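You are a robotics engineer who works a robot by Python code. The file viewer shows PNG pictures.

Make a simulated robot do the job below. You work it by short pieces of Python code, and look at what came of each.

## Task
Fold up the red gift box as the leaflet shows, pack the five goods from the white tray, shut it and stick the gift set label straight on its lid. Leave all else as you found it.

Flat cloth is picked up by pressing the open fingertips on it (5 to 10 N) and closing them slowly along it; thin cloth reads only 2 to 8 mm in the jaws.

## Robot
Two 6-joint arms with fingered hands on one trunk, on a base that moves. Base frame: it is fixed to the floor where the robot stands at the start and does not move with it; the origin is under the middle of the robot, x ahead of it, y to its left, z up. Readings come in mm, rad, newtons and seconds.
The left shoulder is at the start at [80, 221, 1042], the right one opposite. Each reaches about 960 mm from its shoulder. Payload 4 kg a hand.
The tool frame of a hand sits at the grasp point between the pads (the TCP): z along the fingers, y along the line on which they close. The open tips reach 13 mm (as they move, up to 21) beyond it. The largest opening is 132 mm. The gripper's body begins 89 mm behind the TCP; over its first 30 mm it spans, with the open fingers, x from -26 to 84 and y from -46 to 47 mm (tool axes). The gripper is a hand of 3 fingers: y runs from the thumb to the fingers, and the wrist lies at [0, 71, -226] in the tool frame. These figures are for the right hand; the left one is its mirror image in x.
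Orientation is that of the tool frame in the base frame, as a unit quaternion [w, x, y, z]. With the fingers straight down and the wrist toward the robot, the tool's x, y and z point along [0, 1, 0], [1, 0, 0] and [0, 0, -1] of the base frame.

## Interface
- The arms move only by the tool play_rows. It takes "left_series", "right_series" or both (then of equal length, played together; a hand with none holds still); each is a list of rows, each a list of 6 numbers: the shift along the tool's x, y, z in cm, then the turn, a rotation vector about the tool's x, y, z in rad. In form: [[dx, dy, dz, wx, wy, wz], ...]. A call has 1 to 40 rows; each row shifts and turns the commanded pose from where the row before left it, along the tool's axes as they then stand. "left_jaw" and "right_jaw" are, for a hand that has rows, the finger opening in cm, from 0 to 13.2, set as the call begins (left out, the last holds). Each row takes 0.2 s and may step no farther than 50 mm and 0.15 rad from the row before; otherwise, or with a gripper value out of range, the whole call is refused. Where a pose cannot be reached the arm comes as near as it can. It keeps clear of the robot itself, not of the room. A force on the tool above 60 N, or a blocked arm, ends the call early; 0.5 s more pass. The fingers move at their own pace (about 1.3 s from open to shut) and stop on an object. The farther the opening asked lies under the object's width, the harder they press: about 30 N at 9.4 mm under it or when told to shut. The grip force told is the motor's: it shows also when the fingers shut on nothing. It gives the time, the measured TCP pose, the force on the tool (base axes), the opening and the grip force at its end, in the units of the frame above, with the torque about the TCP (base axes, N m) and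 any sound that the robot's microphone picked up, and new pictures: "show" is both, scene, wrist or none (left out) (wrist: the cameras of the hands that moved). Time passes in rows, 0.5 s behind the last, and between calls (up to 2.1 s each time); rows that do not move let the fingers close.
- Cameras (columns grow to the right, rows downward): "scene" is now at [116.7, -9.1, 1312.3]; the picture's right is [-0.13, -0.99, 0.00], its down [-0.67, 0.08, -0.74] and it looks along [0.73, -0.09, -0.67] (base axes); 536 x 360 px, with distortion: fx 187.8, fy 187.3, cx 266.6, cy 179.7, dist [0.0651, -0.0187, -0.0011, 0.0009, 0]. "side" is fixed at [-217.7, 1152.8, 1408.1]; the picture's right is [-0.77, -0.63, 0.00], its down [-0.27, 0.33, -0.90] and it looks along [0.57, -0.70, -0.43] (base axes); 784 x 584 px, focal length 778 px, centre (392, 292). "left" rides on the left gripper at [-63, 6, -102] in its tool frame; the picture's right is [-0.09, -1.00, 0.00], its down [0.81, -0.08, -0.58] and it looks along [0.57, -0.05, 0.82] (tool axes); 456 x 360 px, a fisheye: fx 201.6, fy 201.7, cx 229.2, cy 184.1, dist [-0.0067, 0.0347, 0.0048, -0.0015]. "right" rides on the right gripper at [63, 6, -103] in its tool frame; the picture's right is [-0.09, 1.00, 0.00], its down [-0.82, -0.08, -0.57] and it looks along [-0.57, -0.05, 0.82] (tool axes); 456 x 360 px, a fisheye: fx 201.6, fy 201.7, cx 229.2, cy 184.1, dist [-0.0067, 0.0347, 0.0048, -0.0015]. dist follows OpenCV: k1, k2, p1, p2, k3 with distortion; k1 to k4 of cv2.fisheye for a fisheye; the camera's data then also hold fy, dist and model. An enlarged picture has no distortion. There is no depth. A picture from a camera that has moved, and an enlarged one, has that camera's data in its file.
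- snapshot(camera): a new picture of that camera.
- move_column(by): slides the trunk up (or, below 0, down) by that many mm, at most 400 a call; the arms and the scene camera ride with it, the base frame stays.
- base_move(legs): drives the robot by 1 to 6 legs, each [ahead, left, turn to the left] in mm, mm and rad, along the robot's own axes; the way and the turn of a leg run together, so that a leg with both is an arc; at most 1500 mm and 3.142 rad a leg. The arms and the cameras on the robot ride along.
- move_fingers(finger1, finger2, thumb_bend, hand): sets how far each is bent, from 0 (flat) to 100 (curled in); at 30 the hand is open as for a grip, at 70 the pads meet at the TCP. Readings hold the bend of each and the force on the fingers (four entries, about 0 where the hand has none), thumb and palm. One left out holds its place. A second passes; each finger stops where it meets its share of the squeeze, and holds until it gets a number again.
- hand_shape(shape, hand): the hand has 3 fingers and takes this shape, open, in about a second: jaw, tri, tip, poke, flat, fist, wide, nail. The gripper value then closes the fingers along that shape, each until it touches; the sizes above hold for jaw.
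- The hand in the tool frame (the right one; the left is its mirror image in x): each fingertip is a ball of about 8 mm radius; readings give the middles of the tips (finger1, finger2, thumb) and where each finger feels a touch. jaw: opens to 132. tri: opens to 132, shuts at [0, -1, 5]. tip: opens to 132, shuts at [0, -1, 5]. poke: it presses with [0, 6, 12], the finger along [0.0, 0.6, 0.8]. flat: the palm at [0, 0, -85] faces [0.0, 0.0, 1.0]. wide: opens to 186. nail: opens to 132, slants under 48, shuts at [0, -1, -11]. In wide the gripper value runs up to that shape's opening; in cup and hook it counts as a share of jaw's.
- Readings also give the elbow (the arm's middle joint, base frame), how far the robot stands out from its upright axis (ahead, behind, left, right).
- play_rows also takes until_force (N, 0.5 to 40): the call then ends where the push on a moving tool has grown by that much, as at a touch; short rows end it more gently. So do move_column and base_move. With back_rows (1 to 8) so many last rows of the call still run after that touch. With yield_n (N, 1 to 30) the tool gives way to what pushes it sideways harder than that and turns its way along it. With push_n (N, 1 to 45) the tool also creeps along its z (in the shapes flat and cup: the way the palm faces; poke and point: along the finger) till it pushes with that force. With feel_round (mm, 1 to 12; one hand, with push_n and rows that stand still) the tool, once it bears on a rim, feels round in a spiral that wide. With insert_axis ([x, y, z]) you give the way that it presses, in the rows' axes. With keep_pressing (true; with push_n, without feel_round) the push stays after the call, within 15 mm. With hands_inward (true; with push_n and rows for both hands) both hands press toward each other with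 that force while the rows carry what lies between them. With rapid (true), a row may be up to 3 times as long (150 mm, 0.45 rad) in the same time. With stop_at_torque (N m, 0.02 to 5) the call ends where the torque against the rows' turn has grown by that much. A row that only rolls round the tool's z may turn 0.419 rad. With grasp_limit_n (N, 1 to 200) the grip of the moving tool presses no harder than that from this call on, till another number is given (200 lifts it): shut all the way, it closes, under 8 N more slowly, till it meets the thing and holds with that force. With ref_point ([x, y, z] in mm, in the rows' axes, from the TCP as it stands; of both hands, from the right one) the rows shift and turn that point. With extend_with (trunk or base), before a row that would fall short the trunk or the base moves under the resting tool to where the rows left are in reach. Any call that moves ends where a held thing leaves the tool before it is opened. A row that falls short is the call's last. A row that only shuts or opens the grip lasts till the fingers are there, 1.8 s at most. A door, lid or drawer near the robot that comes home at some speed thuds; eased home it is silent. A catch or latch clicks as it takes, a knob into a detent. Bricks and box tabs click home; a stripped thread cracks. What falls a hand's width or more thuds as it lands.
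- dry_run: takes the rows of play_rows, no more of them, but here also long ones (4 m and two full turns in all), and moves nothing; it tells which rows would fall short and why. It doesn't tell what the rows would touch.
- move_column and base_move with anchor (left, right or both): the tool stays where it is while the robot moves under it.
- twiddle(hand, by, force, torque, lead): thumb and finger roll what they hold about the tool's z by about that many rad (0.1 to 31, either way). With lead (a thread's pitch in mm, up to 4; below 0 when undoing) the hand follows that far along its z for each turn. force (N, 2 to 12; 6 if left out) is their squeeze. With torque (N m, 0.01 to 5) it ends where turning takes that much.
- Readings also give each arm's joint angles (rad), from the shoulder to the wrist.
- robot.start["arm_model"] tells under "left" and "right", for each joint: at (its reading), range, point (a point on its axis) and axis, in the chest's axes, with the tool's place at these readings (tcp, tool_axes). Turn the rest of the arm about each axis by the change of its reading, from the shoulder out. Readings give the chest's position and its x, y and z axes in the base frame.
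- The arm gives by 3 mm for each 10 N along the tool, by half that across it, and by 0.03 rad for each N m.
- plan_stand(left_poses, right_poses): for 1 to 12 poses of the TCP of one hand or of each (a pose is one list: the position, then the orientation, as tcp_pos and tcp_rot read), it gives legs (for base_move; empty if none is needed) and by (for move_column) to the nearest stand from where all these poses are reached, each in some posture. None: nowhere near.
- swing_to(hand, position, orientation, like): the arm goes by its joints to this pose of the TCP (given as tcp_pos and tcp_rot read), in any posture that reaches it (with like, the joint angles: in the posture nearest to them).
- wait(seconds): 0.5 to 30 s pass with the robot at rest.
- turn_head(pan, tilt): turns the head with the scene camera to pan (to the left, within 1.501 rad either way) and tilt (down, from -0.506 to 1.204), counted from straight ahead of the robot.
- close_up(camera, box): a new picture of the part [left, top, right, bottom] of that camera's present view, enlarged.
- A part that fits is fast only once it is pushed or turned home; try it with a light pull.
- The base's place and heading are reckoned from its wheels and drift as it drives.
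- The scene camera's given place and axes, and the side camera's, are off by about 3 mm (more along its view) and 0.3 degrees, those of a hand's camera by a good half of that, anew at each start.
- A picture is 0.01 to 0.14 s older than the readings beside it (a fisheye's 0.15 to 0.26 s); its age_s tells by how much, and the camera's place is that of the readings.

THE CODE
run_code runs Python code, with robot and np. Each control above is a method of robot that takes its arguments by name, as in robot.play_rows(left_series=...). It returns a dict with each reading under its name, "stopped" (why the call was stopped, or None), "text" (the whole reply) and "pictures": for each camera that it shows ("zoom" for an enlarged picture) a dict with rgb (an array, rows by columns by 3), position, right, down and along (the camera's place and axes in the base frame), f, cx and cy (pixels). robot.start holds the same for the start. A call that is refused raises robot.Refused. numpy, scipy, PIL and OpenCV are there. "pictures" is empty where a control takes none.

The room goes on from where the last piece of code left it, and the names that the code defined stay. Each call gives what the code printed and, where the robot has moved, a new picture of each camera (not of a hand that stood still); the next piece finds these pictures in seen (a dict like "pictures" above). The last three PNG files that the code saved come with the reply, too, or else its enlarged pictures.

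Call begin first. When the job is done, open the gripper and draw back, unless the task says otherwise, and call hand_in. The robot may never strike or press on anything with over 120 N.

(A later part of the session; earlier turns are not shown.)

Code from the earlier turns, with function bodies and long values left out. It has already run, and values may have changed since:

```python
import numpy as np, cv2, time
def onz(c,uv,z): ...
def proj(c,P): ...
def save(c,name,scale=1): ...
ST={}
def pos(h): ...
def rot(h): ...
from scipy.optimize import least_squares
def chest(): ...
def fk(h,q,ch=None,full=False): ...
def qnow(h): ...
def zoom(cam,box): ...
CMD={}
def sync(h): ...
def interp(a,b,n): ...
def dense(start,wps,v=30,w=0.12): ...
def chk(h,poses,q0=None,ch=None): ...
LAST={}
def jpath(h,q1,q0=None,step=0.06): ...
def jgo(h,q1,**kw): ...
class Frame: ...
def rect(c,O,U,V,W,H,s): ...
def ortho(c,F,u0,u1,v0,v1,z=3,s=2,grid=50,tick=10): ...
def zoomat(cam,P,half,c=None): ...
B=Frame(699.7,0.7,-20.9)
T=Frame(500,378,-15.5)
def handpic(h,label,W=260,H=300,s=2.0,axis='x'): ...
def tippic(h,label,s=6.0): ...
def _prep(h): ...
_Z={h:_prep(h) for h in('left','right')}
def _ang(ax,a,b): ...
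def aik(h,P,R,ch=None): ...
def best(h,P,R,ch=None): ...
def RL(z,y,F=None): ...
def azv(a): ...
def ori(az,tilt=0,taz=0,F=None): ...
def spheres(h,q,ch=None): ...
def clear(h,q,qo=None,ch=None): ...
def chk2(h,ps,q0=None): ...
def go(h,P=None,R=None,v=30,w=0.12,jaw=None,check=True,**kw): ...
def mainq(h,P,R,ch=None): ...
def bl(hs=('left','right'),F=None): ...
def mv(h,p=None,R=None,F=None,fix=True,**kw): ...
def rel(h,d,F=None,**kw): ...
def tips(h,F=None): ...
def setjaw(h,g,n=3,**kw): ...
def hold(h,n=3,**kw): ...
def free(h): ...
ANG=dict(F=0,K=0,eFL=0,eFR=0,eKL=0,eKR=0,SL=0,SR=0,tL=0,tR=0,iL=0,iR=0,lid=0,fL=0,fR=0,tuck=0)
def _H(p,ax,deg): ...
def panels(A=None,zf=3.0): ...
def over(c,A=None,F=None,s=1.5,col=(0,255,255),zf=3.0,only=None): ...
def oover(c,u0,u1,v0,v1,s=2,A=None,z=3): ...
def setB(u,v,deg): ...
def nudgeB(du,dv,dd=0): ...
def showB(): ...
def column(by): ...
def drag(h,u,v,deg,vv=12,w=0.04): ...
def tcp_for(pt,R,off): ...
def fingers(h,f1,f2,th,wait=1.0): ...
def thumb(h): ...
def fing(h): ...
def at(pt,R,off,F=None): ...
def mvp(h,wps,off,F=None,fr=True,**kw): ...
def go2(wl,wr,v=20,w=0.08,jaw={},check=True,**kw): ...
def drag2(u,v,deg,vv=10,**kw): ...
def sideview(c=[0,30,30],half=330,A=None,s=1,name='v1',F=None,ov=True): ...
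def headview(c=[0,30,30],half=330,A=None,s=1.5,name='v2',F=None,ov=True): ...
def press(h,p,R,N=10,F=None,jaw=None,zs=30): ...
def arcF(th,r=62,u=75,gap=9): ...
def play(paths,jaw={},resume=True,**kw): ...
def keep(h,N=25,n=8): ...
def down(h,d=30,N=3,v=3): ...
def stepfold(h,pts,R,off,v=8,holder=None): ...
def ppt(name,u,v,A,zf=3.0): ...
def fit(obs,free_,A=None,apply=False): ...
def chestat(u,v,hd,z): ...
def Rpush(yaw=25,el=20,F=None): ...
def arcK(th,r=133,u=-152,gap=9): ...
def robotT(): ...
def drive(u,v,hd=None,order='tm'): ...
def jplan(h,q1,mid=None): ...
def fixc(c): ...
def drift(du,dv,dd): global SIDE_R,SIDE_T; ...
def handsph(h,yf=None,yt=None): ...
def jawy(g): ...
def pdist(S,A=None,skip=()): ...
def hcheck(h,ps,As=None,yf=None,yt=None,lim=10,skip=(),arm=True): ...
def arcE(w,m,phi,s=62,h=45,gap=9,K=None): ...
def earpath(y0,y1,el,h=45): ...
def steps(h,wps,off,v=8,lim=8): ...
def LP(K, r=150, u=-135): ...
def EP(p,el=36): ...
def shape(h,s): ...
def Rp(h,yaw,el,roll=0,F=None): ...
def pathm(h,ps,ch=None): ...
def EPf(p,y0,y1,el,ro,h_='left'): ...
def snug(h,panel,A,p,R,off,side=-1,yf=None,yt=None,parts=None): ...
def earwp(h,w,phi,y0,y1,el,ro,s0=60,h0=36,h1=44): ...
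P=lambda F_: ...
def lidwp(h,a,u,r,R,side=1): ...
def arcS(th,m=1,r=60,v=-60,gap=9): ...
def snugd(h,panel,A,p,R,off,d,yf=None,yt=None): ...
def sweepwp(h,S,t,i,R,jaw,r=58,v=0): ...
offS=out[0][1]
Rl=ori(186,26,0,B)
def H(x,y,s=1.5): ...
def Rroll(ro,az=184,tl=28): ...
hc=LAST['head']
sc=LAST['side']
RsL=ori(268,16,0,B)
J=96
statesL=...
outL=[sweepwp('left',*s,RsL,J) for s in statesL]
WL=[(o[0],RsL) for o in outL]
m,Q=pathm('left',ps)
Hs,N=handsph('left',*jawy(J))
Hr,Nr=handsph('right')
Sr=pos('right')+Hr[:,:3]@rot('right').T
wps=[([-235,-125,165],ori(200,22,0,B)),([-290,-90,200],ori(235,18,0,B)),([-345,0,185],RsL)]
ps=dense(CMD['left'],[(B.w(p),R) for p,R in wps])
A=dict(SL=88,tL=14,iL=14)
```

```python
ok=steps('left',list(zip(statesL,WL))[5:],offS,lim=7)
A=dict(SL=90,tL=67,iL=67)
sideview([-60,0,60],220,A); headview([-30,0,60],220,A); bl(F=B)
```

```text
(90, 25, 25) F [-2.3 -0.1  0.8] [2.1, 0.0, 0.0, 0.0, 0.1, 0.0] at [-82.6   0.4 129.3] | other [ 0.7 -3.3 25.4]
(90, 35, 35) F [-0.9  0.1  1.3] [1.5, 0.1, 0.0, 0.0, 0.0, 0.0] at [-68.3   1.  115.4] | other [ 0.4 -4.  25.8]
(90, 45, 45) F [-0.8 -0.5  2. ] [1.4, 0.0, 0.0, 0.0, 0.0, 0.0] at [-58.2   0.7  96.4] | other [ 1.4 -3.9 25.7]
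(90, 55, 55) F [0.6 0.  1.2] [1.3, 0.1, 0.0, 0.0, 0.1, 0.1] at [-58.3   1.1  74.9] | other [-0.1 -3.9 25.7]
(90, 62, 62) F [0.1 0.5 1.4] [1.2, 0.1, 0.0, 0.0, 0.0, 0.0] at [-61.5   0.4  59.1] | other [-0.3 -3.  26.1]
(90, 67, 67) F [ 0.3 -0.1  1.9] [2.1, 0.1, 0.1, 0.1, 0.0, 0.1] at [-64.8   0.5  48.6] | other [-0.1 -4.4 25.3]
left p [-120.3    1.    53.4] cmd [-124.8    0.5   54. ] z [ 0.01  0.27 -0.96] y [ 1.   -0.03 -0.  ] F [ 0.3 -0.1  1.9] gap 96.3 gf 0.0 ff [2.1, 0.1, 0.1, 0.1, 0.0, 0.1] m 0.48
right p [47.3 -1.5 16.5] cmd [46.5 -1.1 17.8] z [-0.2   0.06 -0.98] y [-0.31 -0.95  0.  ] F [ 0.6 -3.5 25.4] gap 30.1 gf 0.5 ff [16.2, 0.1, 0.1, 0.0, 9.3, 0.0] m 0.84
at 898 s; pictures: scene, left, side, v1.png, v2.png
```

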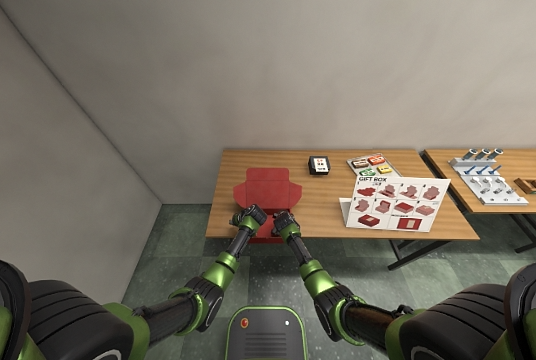

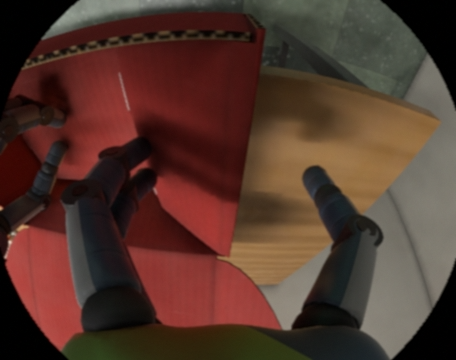

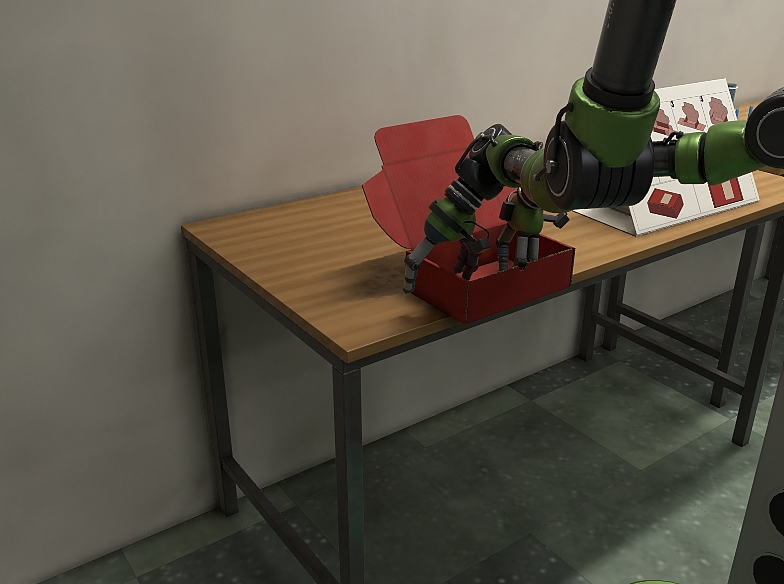

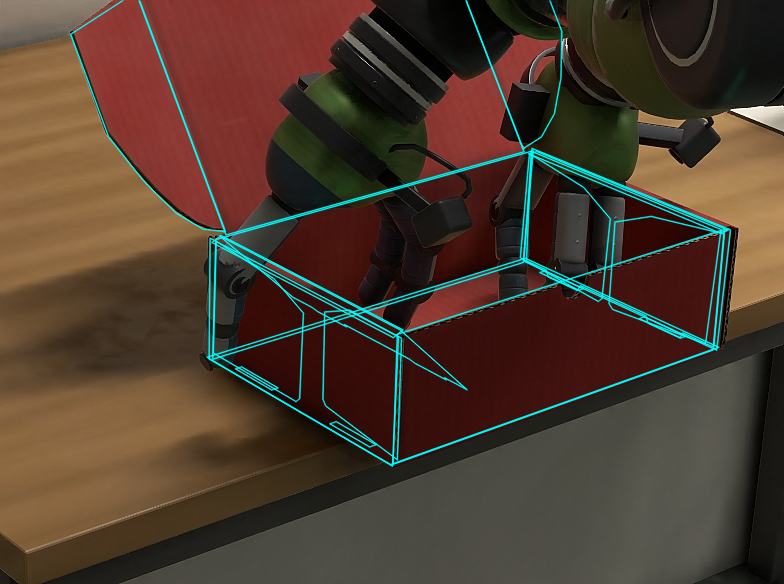

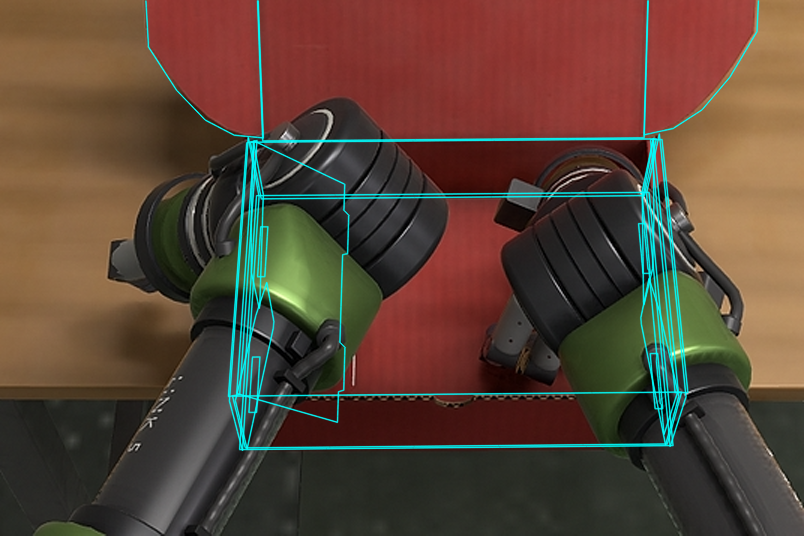

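```python
for Jw,z in [(72,42),(50,35),(32,32)]:
    go('left',B.w([-126.5,0.5,z]),RsL,v=4,jaw=Jw,grasp_limit_n=15); hold('left',3); bl('left',B)
for N,u in ((22,-126.5),(30,-126)):
    r=go('left',B.w([u,0.5,31]),RsL,v=4,jaw=0,grasp_limit_n=N); hold('left',6); bl('left',B); print(tips('left',B).round(1),ST['left_touch'])
A=dict(SL=90,tL=90,iL=90)
sideview([-60,0,60],220,A)
```

```text
left p [-121.7    1.6   42.4] cmd [-126.5    0.5   42. ] z [ 0.01  0.28 -0.96] y [ 1.   -0.03 -0.  ] F [ 2.5 -0.3  1. ] gap 72.6 gf 0.0 ff [2.6, 0.1, 0.0, 0.1, 0.1, 0.0] m 0.51
left p [-121.7    1.4   34.8] cmd [-126.5    0.5   35. ] z [ 0.    0.27 -0.96] y [ 1.   -0.03 -0.  ] F [ 2.4 -0.2 -0.1] gap 51.5 gf 0.1 ff [2.2, 0.0, 0.1, 0.0, 0.0, 0.0] m 0.53
left p [-121.8    1.5   32.6] cmd [-126.5    0.5   32. ] z [ 0.01  0.27 -0.96] y [ 1.   -0.04 -0.  ] F [ 5.2 -0.2  0.9] gap 33.4 gf 0.0 ff [3.8, 1.2, 0.0, 0.0, 0.1, 0.1] m 0.53
left p [-123.3    2.2   31. ] cmd [-126.5    0.5   31. ] z [ 0.01  0.27 -0.96] y [ 1.   -0.03  0.  ] F [1.8 0.7 2.2] gap 23.3 gf 22.3 ff [9.7, 11.1, 0.0, 0.1, 18.7, 0.0] m 0.54
[[ -97.1   -8.9   24.1]
 [ -98.1   14.2   29.2]
 [-133.3    3.    28.4]] [[-12.3, 22.2, 5.3], [11.9, 19.5, 6.0], [0.5, -3.8, 2.9]]
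left p [-126.4    2.5   27.9] cmd [-126.     0.5   31. ] z [-0.    0.27 -0.96] y [ 1.   -0.03 -0.01] F [-8.7  4.4  0. ] gap 16.2 gf 29.7 ff [6.9, 8.8, 0.1, 0.0, 24.3, 0.1] m 0.54
[[-111.5   -9.4   21.2]
 [-111.6   14.4   28. ]
 [-132.     3.2   27.5]] [[-12.1, 11.2, 3.0], [11.0, 9.2, 2.9], [-0.5, 1.0, 1.2]]
at 909 s; pictures: scene, left, side, v1.png
```

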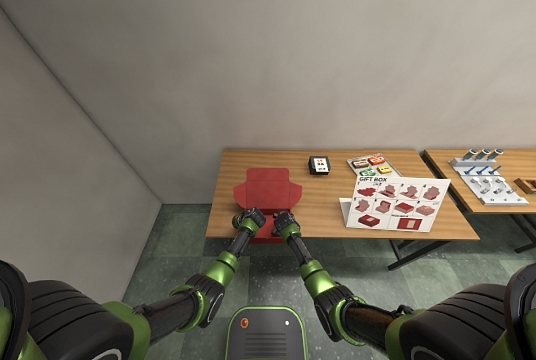

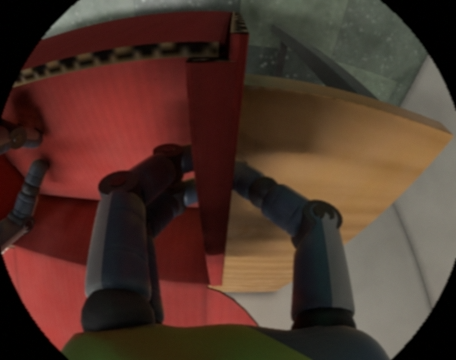

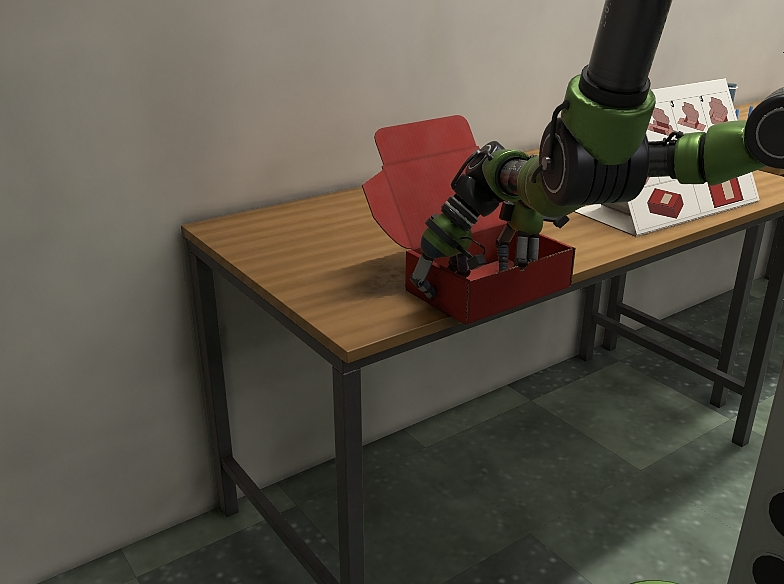

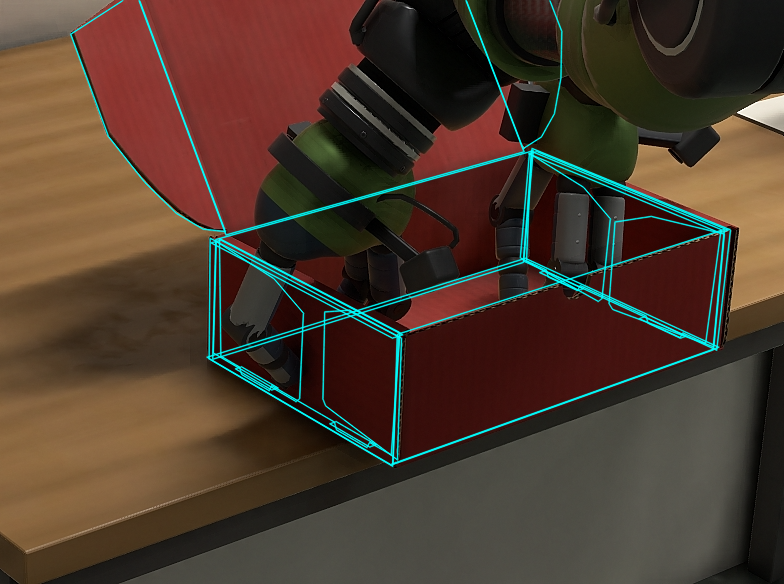

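```python
go('left',B.w([-129.5,1.5,31]),RsL,v=2); hold('left',4); bl('left',B)
r=setjaw('left',45,n=6); hold('left',3); bl(F=B)
c=zoom('left',[90,0,330,300]); save(c,'v2',1.5)
```

```text
left p [-128.5    2.5   27.8] cmd [-129.5    1.5   31. ] z [ 0.    0.27 -0.96] y [ 1.   -0.04 -0.01] F [-2.4 -0.5  0.1] gap 14.6 gf 30.3 ff [8.2, 11.0, 0.0, 0.0, 21.8, 0.0] m 0.55
  >> heard: click, click
left p [-127.6    3.1   30. ] cmd [-129.5    1.5   31. ] z [ 0.01  0.27 -0.96] y [ 1.   -0.04 -0.  ] F [ 0.   0.2 -0.1] gap 45.1 gf 0.0 ff [0.1, 0.0, 0.1, 0.0, 0.0, 0.0] m 0.54
right p [47.5 -1.3 16.5] cmd [46.5 -1.1 17.8] z [-0.2   0.06 -0.98] y [-0.31 -0.95  0.  ] F [ 0.5 -3.7 25.7] gap 30.1 gf 0.2 ff [16.2, 0.0, 0.0, 0.0, 9.5, 0.0] m 0.84
at 914 s; pictures: scene, left, side, v2.png
```

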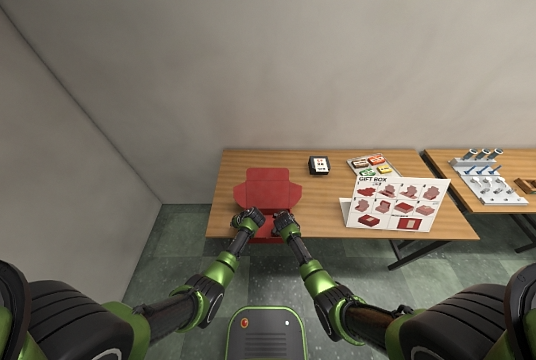

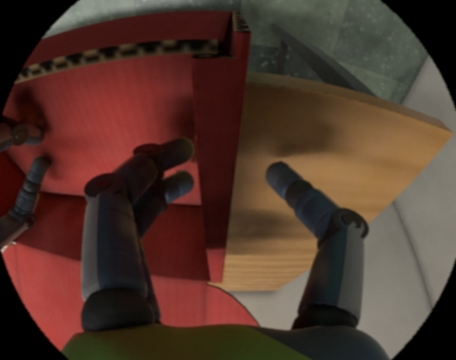

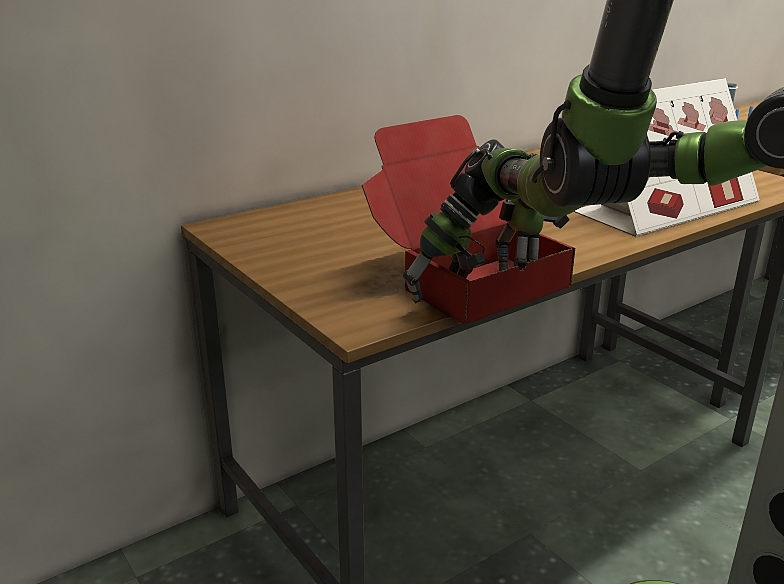

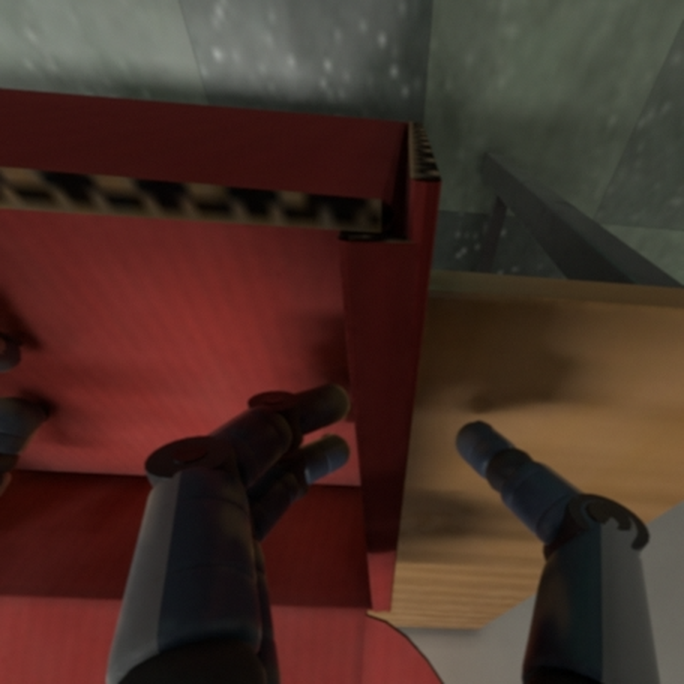

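```python
import time; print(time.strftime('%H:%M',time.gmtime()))
ANG.update(SL=89.5,tL=90,iL=90.5,eFL=90,eFR=90,eKL=90,eKR=90,F=90,K=90)
mv('left',[-126,1,55],RsL,F=B,v=8)
sync('right'); rel('right',[0,0,14],v=4); mv('right',[47,-1,135],None,F=B,v=20)
Rs=ori(92,16,0,B)
mv('right',[127,0,135],Rs,F=B,jaw=45); mv('right',[127,0,55],Rs,F=B,v=15)
bl(F=B)
for u,v in ((400,160),(400,130),(380,150)):
    F2=Frame(*T.w([u,v,0])[:2],T.deg)
    print(u,v,[pathm(h,[(F2.w(B.l(CMD[h][0])),F2.M@B.M.T@CMD[h][1])])[0] for h in('left','right')])
headview([0,0,40],220)
```

```text
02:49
Traceback (most recent call last):
  File "code128", line 6, in <module>
    mv('right',[127,0,135],Rs,F=B,jaw=45); mv('right',[127,0,55],Rs,F=B,v=15)
                                           ~~^^^^^^^^^^^^^^^^^^^^^^^^^^^^^^^^
Exception: bad path {'e': 0.0, 'm': 0.36, 'jump': 0.05, 'arm': -1, 'room': 122, 'q': array([-0.39,  0.14,  0.  ,  1.31, -0.76, -1.5 , -1.05])}
at 921 s; pictures: scene, right, left, side
```

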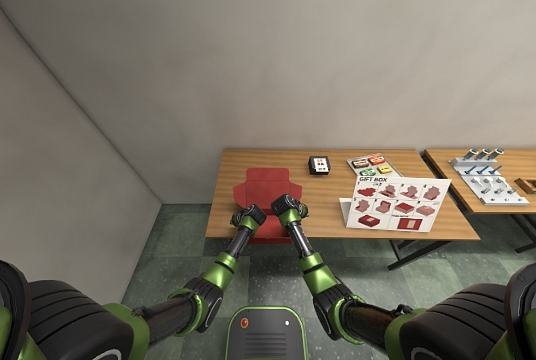

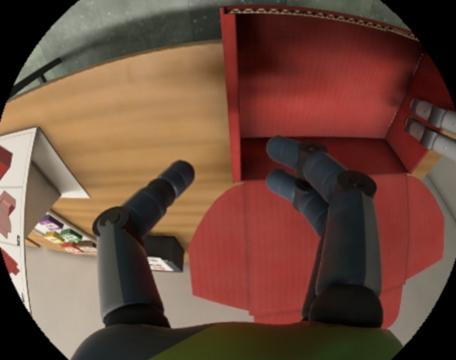

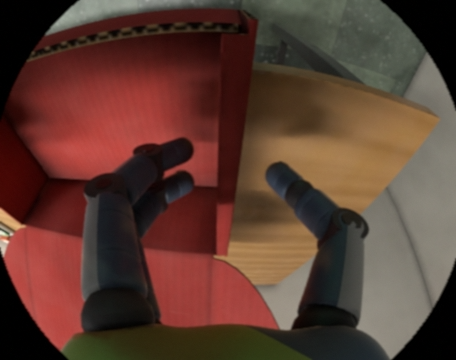

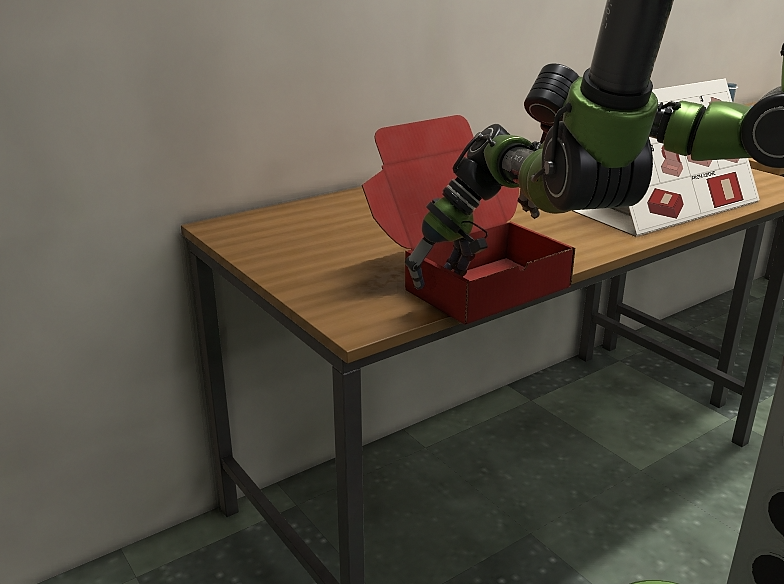

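```python
mv('right',[230,-40,200],Rs,F=B)
setjaw('left',0,n=8,grasp_limit_n=25); bl('left',B)
for u,v in ((400,150),(380,130),(360,120)):
    F2=Frame(*T.w([u,v,0])[:2],T.deg)
    print(u,v,[pathm(h,[(F2.w(B.l(CMD[h][0])),F2.M@B.M.T@CMD[h][1])])[0] for h in('left',)])
sync('left')
drag('left',360,120,0,vv=8); bl('left',B)
headview([0,0,40],260); sideview([0,0,60],260)
```

```text
left p [-123.     1.7   55.2] cmd [-126.    1.   55.] z [ 0.01  0.27 -0.96] y [ 1.   -0.04 -0.  ] F [ 0.  -0.1 -0. ] gap 9.6 gf 25.1 ff [9.8, 11.6, 0.1, 0.1, 21.3, 0.0] m 0.47
400 150 [0.45]
380 130 [0.59]
360 120 [0.58]
left p [-125.5    3.2   55.9] cmd [-123.     1.7   55.2] z [ 0.    0.27 -0.96] y [ 1.   -0.03 -0.  ] F [-0.4 -0.7 -0.5] gap 9.6 gf 25.2 ff [9.6, 11.8, 0.0, 0.0, 21.7, 0.0] m 0.56
at 930 s; pictures: scene, right, left, side, v2.png, v1.png
```

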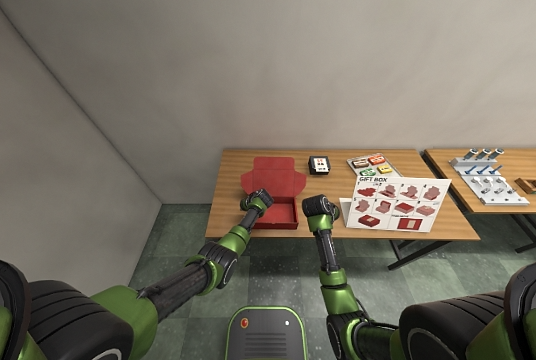

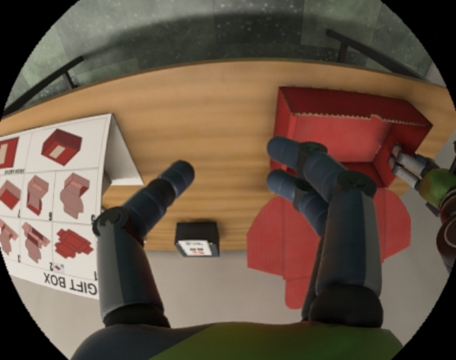

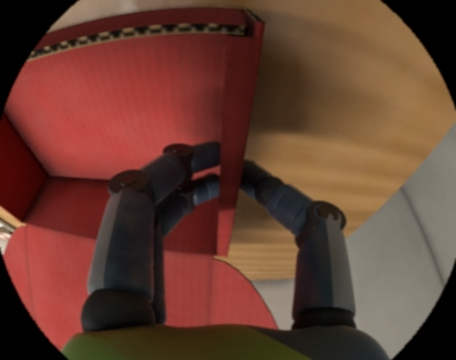

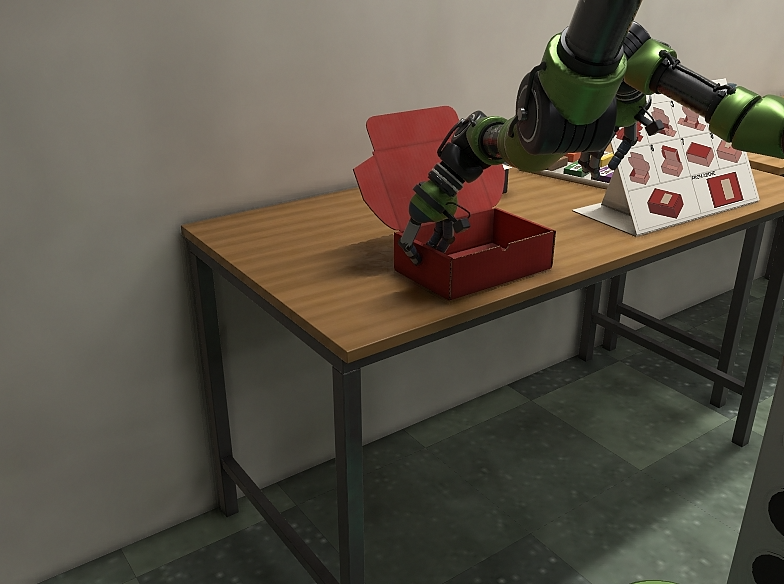

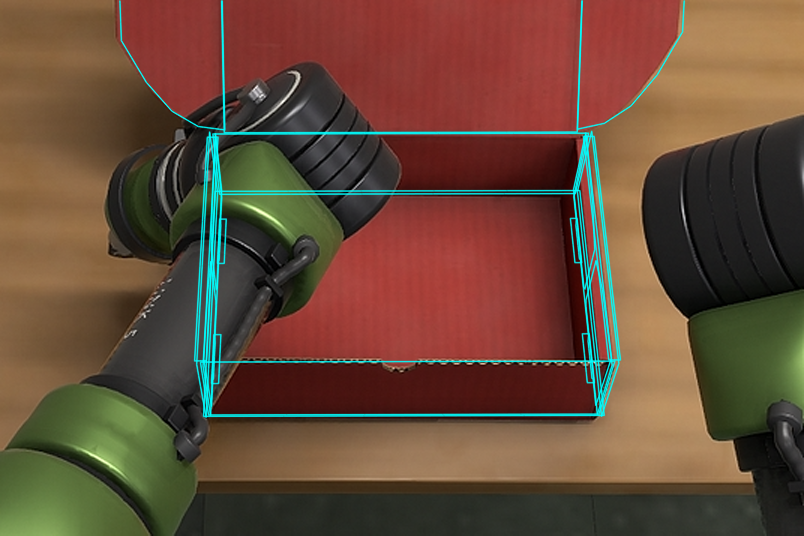

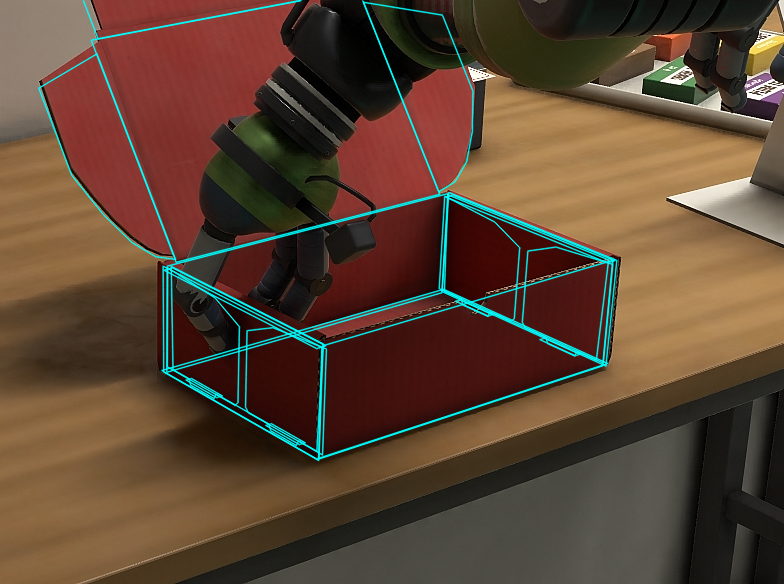

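```python
setjaw('left',45,n=6); mv('left',[-125,0,150],None,F=B,v=20)
for p in ([100,-60,360],):
    print(pathm('left',[(T.w(p),ori(240,16,0))]),pathm('right',[(T.w([560,-60,360]),ori(120,16,0))]))
mv('left',[([150,40,250],ori(255,16,0)),([100,-60,360],ori(240,16,0))])
mv('right',[([560,-60,360],ori(120,16,0))])
bl()
z=headview([950,470,20],200,F=T,ov=False,s=2)
sideview([900,450,20],150,F=T,ov=False)
```

```text
(0.08, array([[-0.236, -0.088,  0.   ,  2.486, -0.748, -1.797, -2.172]])) (0.07, array([[-0.163, -0.095,  0.   ,  2.495, -0.701, -1.762, -2.216]]))
left p [ 99.5 -62.5 359.9] cmd [100. -60. 360.] z [-0.    0.28 -0.96] y [ 0.87 -0.48 -0.14] F [ 0.5  0.4 -0.6] gap 44.3 gf 0.0 ff [0.0, 0.0, 0.1, 0.1, 0.0, 0.0] m 0.07
right p [560.1 -58.7 357.7] cmd [560. -60. 360.] z [-0.    0.27 -0.96] y [-0.87 -0.48 -0.13] F [-1.   0.3  0.9] gap 44.5 gf 0.1 ff [0.0, 0.1, 0.0, 0.0, 0.0, 0.0] m 0.07
at 938 s; pictures: scene, right, left, side, v2.png, v1.png
```

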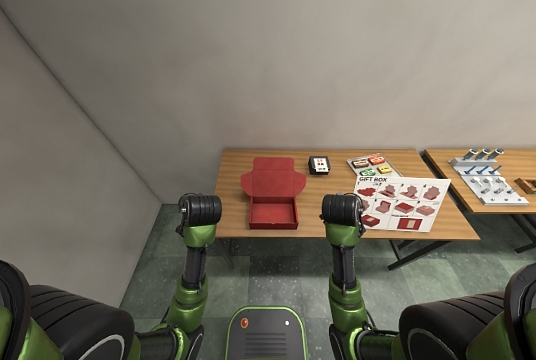

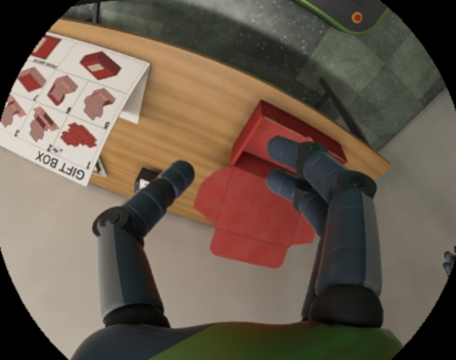

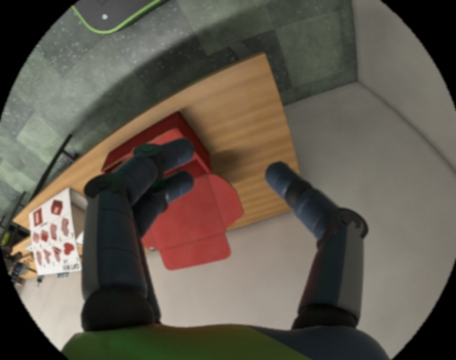

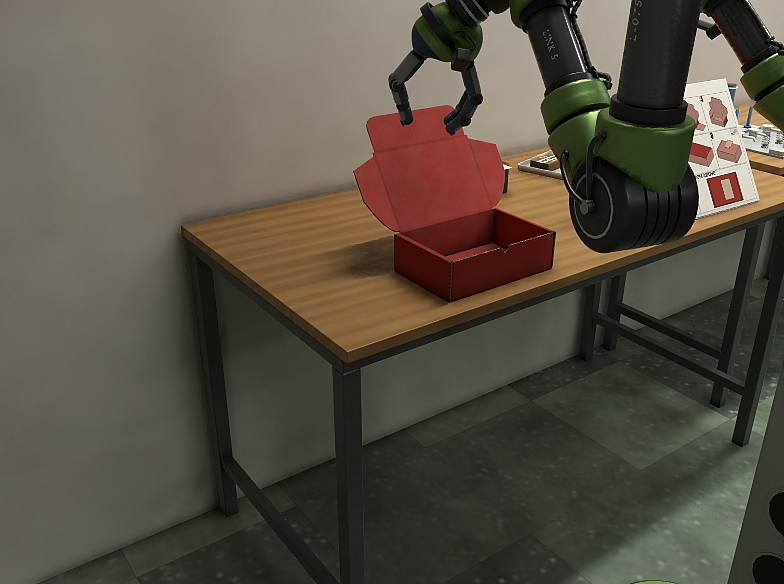

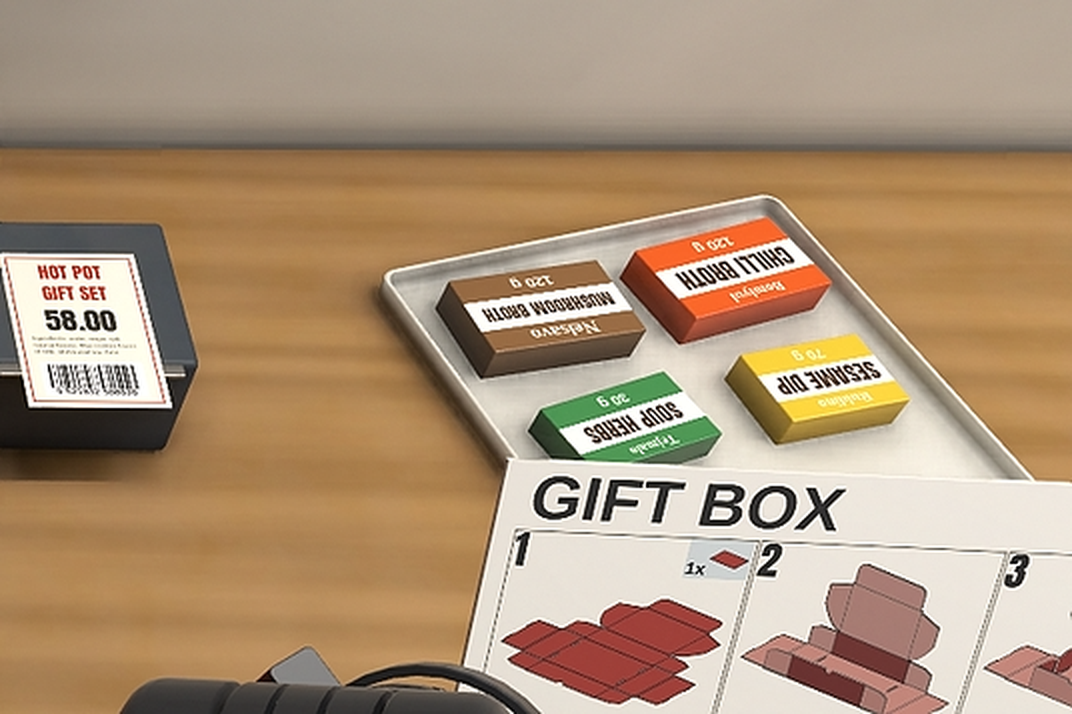

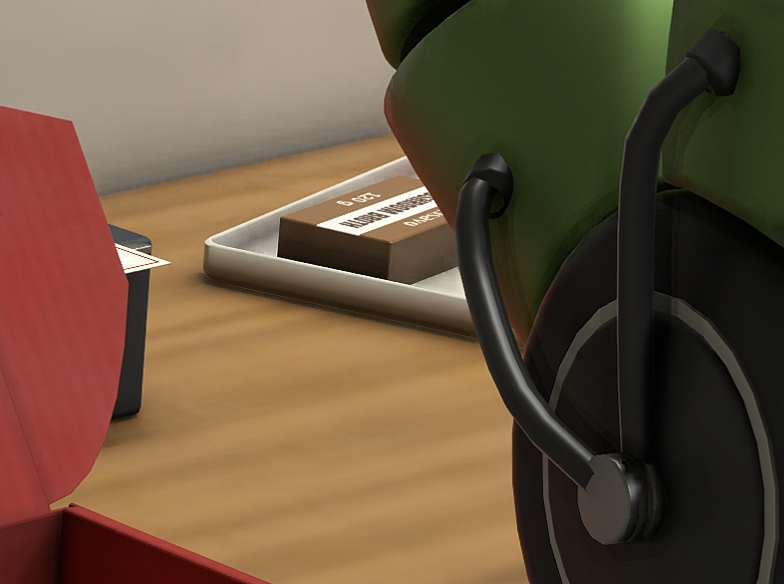

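```python
tray0=LAST['head']
print([T.l(ST[h+'_elbow']).round() for h in('left','right')])
drive(720,-310,0)
z=headview([1010,470,20],170,F=T,ov=False,s=2); tray1=z
headview([0,60,60],300,name='v3')
```

```text
[array([  98., -413.,  338.]), array([ 539., -414.,  338.])]
drive None [ 722.3 -319.1   -0.2]
at 941 s; pictures: scene, right, left, side, v2.png, v3.png
```

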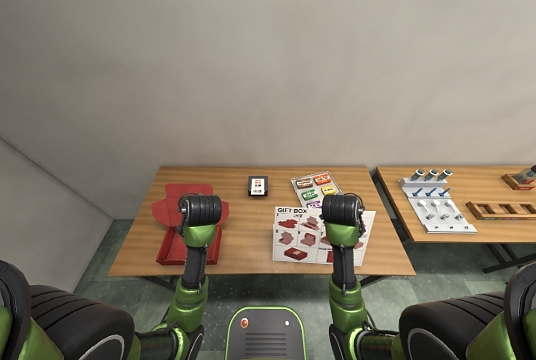

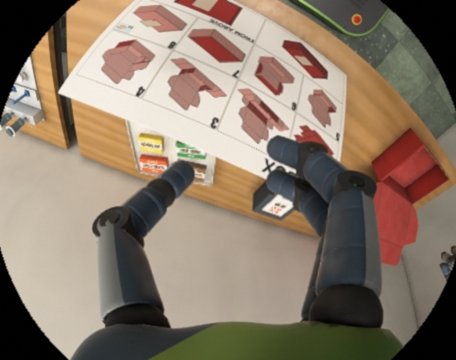

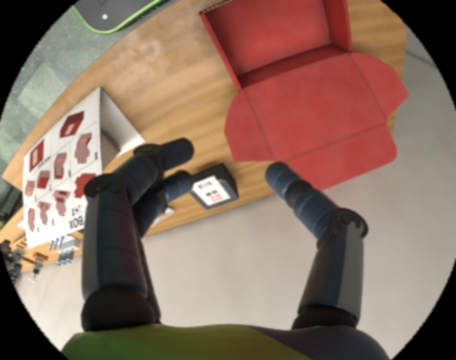

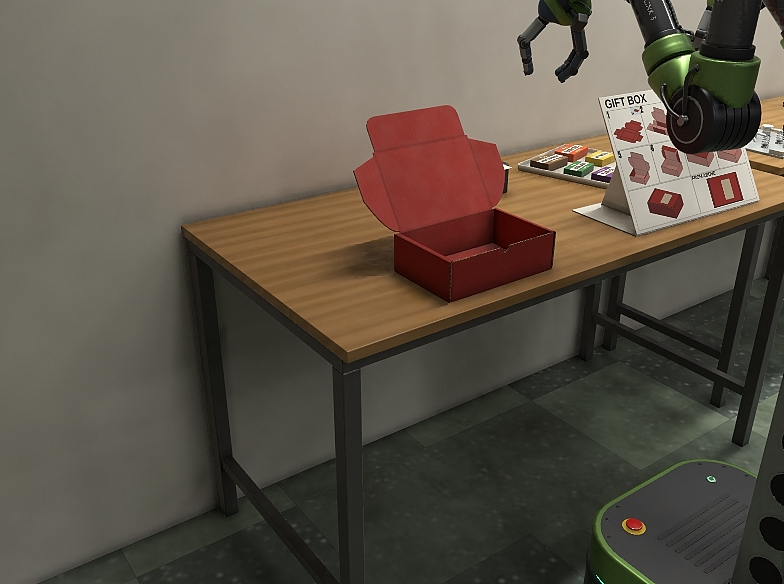

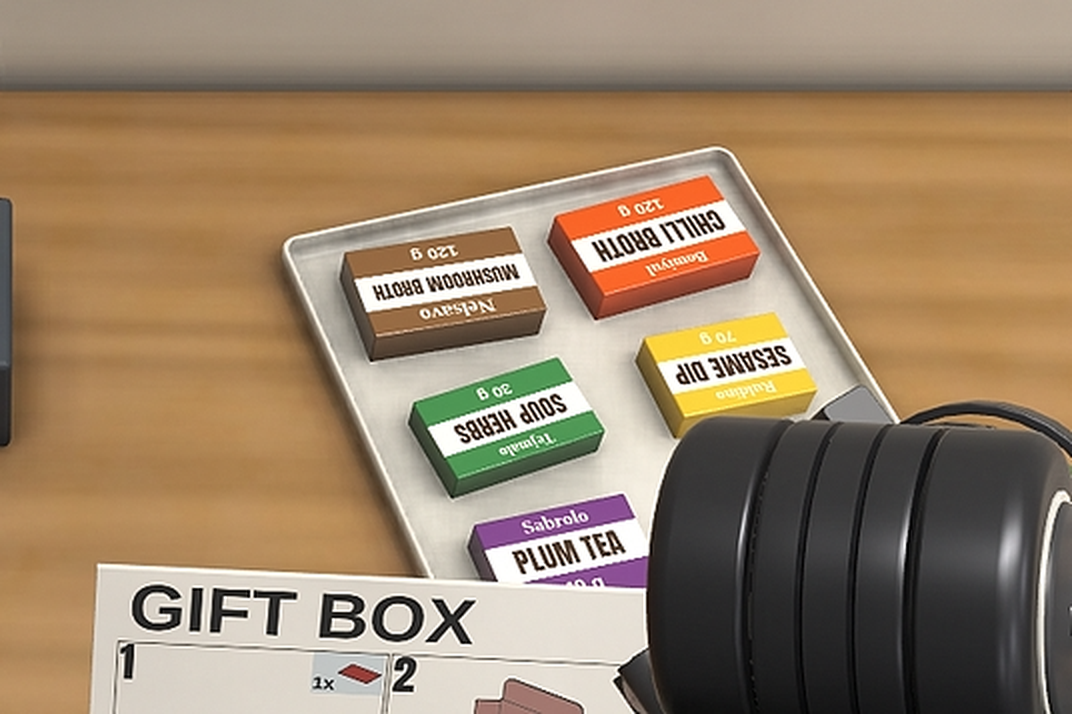

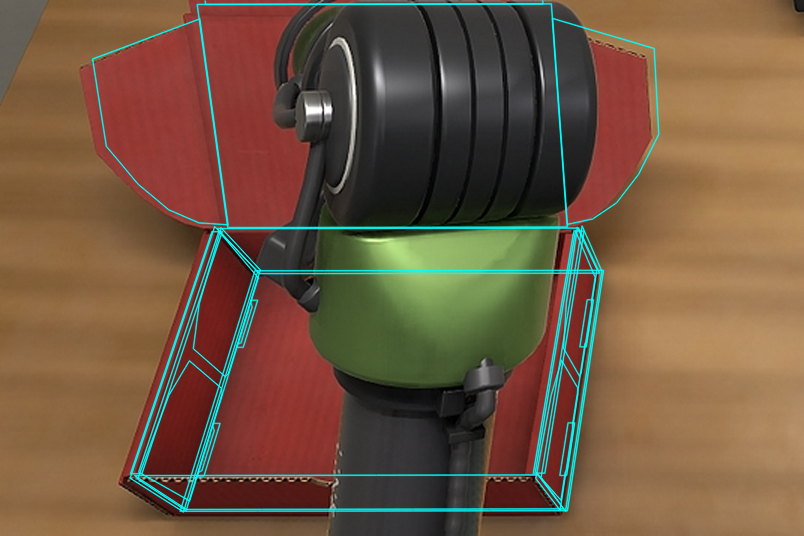

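```python
z=sideview([1000,450,20],130,F=T,ov=False); trayS=z
for nm,px in dict(brown=(440,280),orange=(655,232),yellow=(730,365),green=(505,418),purple=(570,550),tBL=(285,242),tBR=(727,147)).items():
    print(nm,T.l(onz(tray1,H(*px,2),830)).round())
print('leaf top',T.l(onz(tray1,H(97,563,2),1066)).round(),T.l(onz(tray1,H(645,589,2),1066)).round())
print(T.l(chest()[0]), [T.l(fk(h,qnow(h),None,True)[2][1]).round() for h in('left','right')])
for az in (170,180,190,200,10,100):
  for tl in (0,15,30):
    print(az,tl,[pathm('right',[(T.w(p),ori(az,tl,0))])[0] for p in ([940,545,25],[1050,575,25],[960,360,25])])
```

```text
brown [959. 510.  30.]
orange [1079.  542.   30.]
yellow [1102.  454.   30.]
green [981. 422.  30.]
purple [1002.  345.   30.]
tBL [879. 536.  30.]
tBR [1131.  603.   30.]
leaf top [760. 201. 266.] [957. 190. 266.]
[ 724.254 -317.229  717.6  ] [array([ 505., -240.,  718.]), array([ 946., -241.,  717.])]
170 0 [-9, -9, 0.2]
170 15 [-9, -9, 0.38]
170 30 [-9, -9, 0.23]
180 0 [-9, -9, -0.09]
180 15 [-9, -9, -0.03]
180 30 [-9, -9, 0.19]
190 0 [-9, -9, 0.3]
190 15 [-9, -9, 0.41]
190 30 [-9, -9, 0.29]
200 0 [-9, -9, 0.52]
200 15 [-9, -9, 0.51]
200 30 [-9, -9, 0.41]
10 0 [-9, -9, -9]
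10 15 [-9, -9, -9]
10 30 [-9, -9, 0.39]
100 0 [-9, -9, -9]
100 15 [-9, -9, 0.42]
100 30 [-9, -9, 0.71]
at 941 s; pictures: v1.png
```

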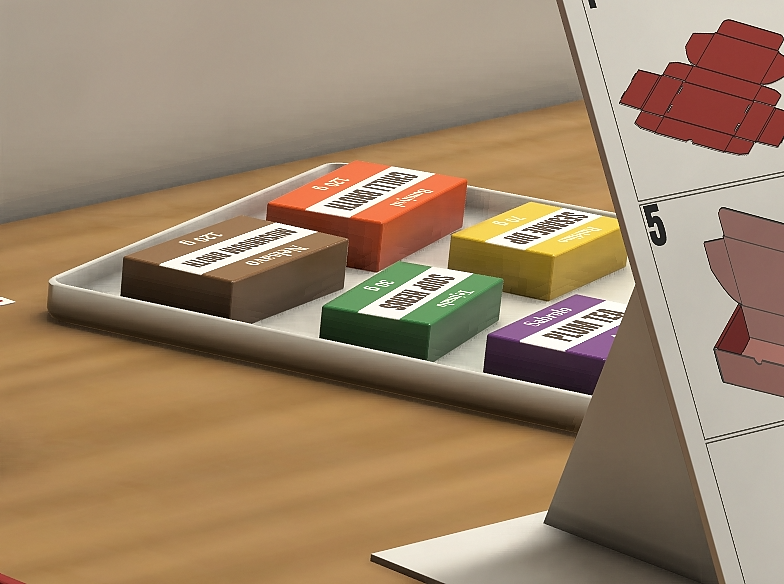

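```python
G_obs=dict(
 brown=dict(h={'BLt':(343,252),'BRt':(513,226),'FRt':(547,309),'FLt':(374,336),'FLb':(371,361),'FRb':(540,333)},s={'BLt':(123,256),'BRt':(241,213),'FRt':(347,238),'FLt':(231,282),'FLb':(230,321),'BLb':(122,297)}),
 orange=dict(h={'BLt':(553,215),'BRt':(709,175),'FRt':(760,250),'FLt':(603,291),'FLb':(596,318),'FRb':(751,277)},s={'BLt':(268,202),'BRt':(356,160),'FRt':(466,180),'FLt':(382,223),'FLb':(380,271)}),
 yellow=dict(h={'BLt':(644,337),'BRt':(774,312),'FRt':(817,388),'FLt':(685,414),'FLb':(676,438)},s={'BLt':(451,235),'FLt':(553,259),'FLb':(551,300)}),
 green=dict(h={'BLt':(413,399),'BRt':(558,357),'FRt':(603,430),'FLt':(455,475),'FLb':(452,498),'FRb':(597,453)},s={'BLt':(321,305),'BRt':(396,262),'FRt':(503,279),'FLt':(429,324),'FLb':(428,361)}),
 purple=dict(h={'BLt':(474,525),'BRt':(625,493)},s={'BLt':(486,338),'BRt':(577,293),'FLt':(604,358),'BLb':(484,373)}))
def gcorner(g,k,z0=3):
    u,v,a,L,Wd,Hh=g; x=(-1 if k[1]=='L' else 1)*L/2; y=(1 if k[0]=='B' else -1)*Wd/2; c,s=np.cos(np.radians(a)),np.sin(np.radians(a))
    return np.array([u+c*x-s*y,v+s*x+c*y,z0+(Hh if k[2]=='t' else 0)])
names=list(G_obs); x0=np.r_[np.concatenate([[u,v,12,95,62,28] for u,v in [(959,510),(1079,542),(1102,454),(981,422),(1002,345)]]),0,0,0]
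cS=fixc(trayS)
def res(x):
    r=[]
    for i,n in enumerate(names):
        g=x[6*i:6*i+6]
        for k,px in G_obs[n]['h'].items(): r+=list(proj(tray1,T.w(gcorner(g,k)))-H(*px,2))
        for k,px in G_obs[n]['s'].items(): r+=list(proj(cS,T.w(gcorner(g,k)+x[-3:]))-px)
    return np.r_[r,x[-1]*0.3]
s=least_squares(res,x0); GD={n:s.x[6*i:6*i+6] for i,n in enumerate(names)}
for n in names: print(n,GD[n].round(1))
print('side off',s.x[-3:].round(1),'rms',np.sqrt((s.fun**2).mean()).round(2))
zl=zoom('scene',[250,185,400,285]); save(zl,'v2',2); leafH=zl
zs=zoom('side',[560,60,784,250]); save(zs,'v1'); leafS=zs
Z=_Z['right']; print('links',np.linalg.norm(Z['pts'][3]-Z['pts'][1]),np.linalg.norm(Z['pts'][5]-Z['pts'][3]))
```

```text
brown [963.7 516.4  10.8  94.1  57.8  20.3]
orange [1081.8  546.2   18.2   94.6   57.6   21.5]
yellow [1105.3  461.1   13.3   74.5   52.2   18.3]
green [985.5 429.8  19.7  83.1  50.8  16.5]
purple [1005.8  347.2   13.8   81.6   54.2   17.5]
side off [15.5 11.7  1.5] rms 1.27
links 376.8964181310298 344.15387953635496
at 941 s; pictures: v2.png, v1.png
```

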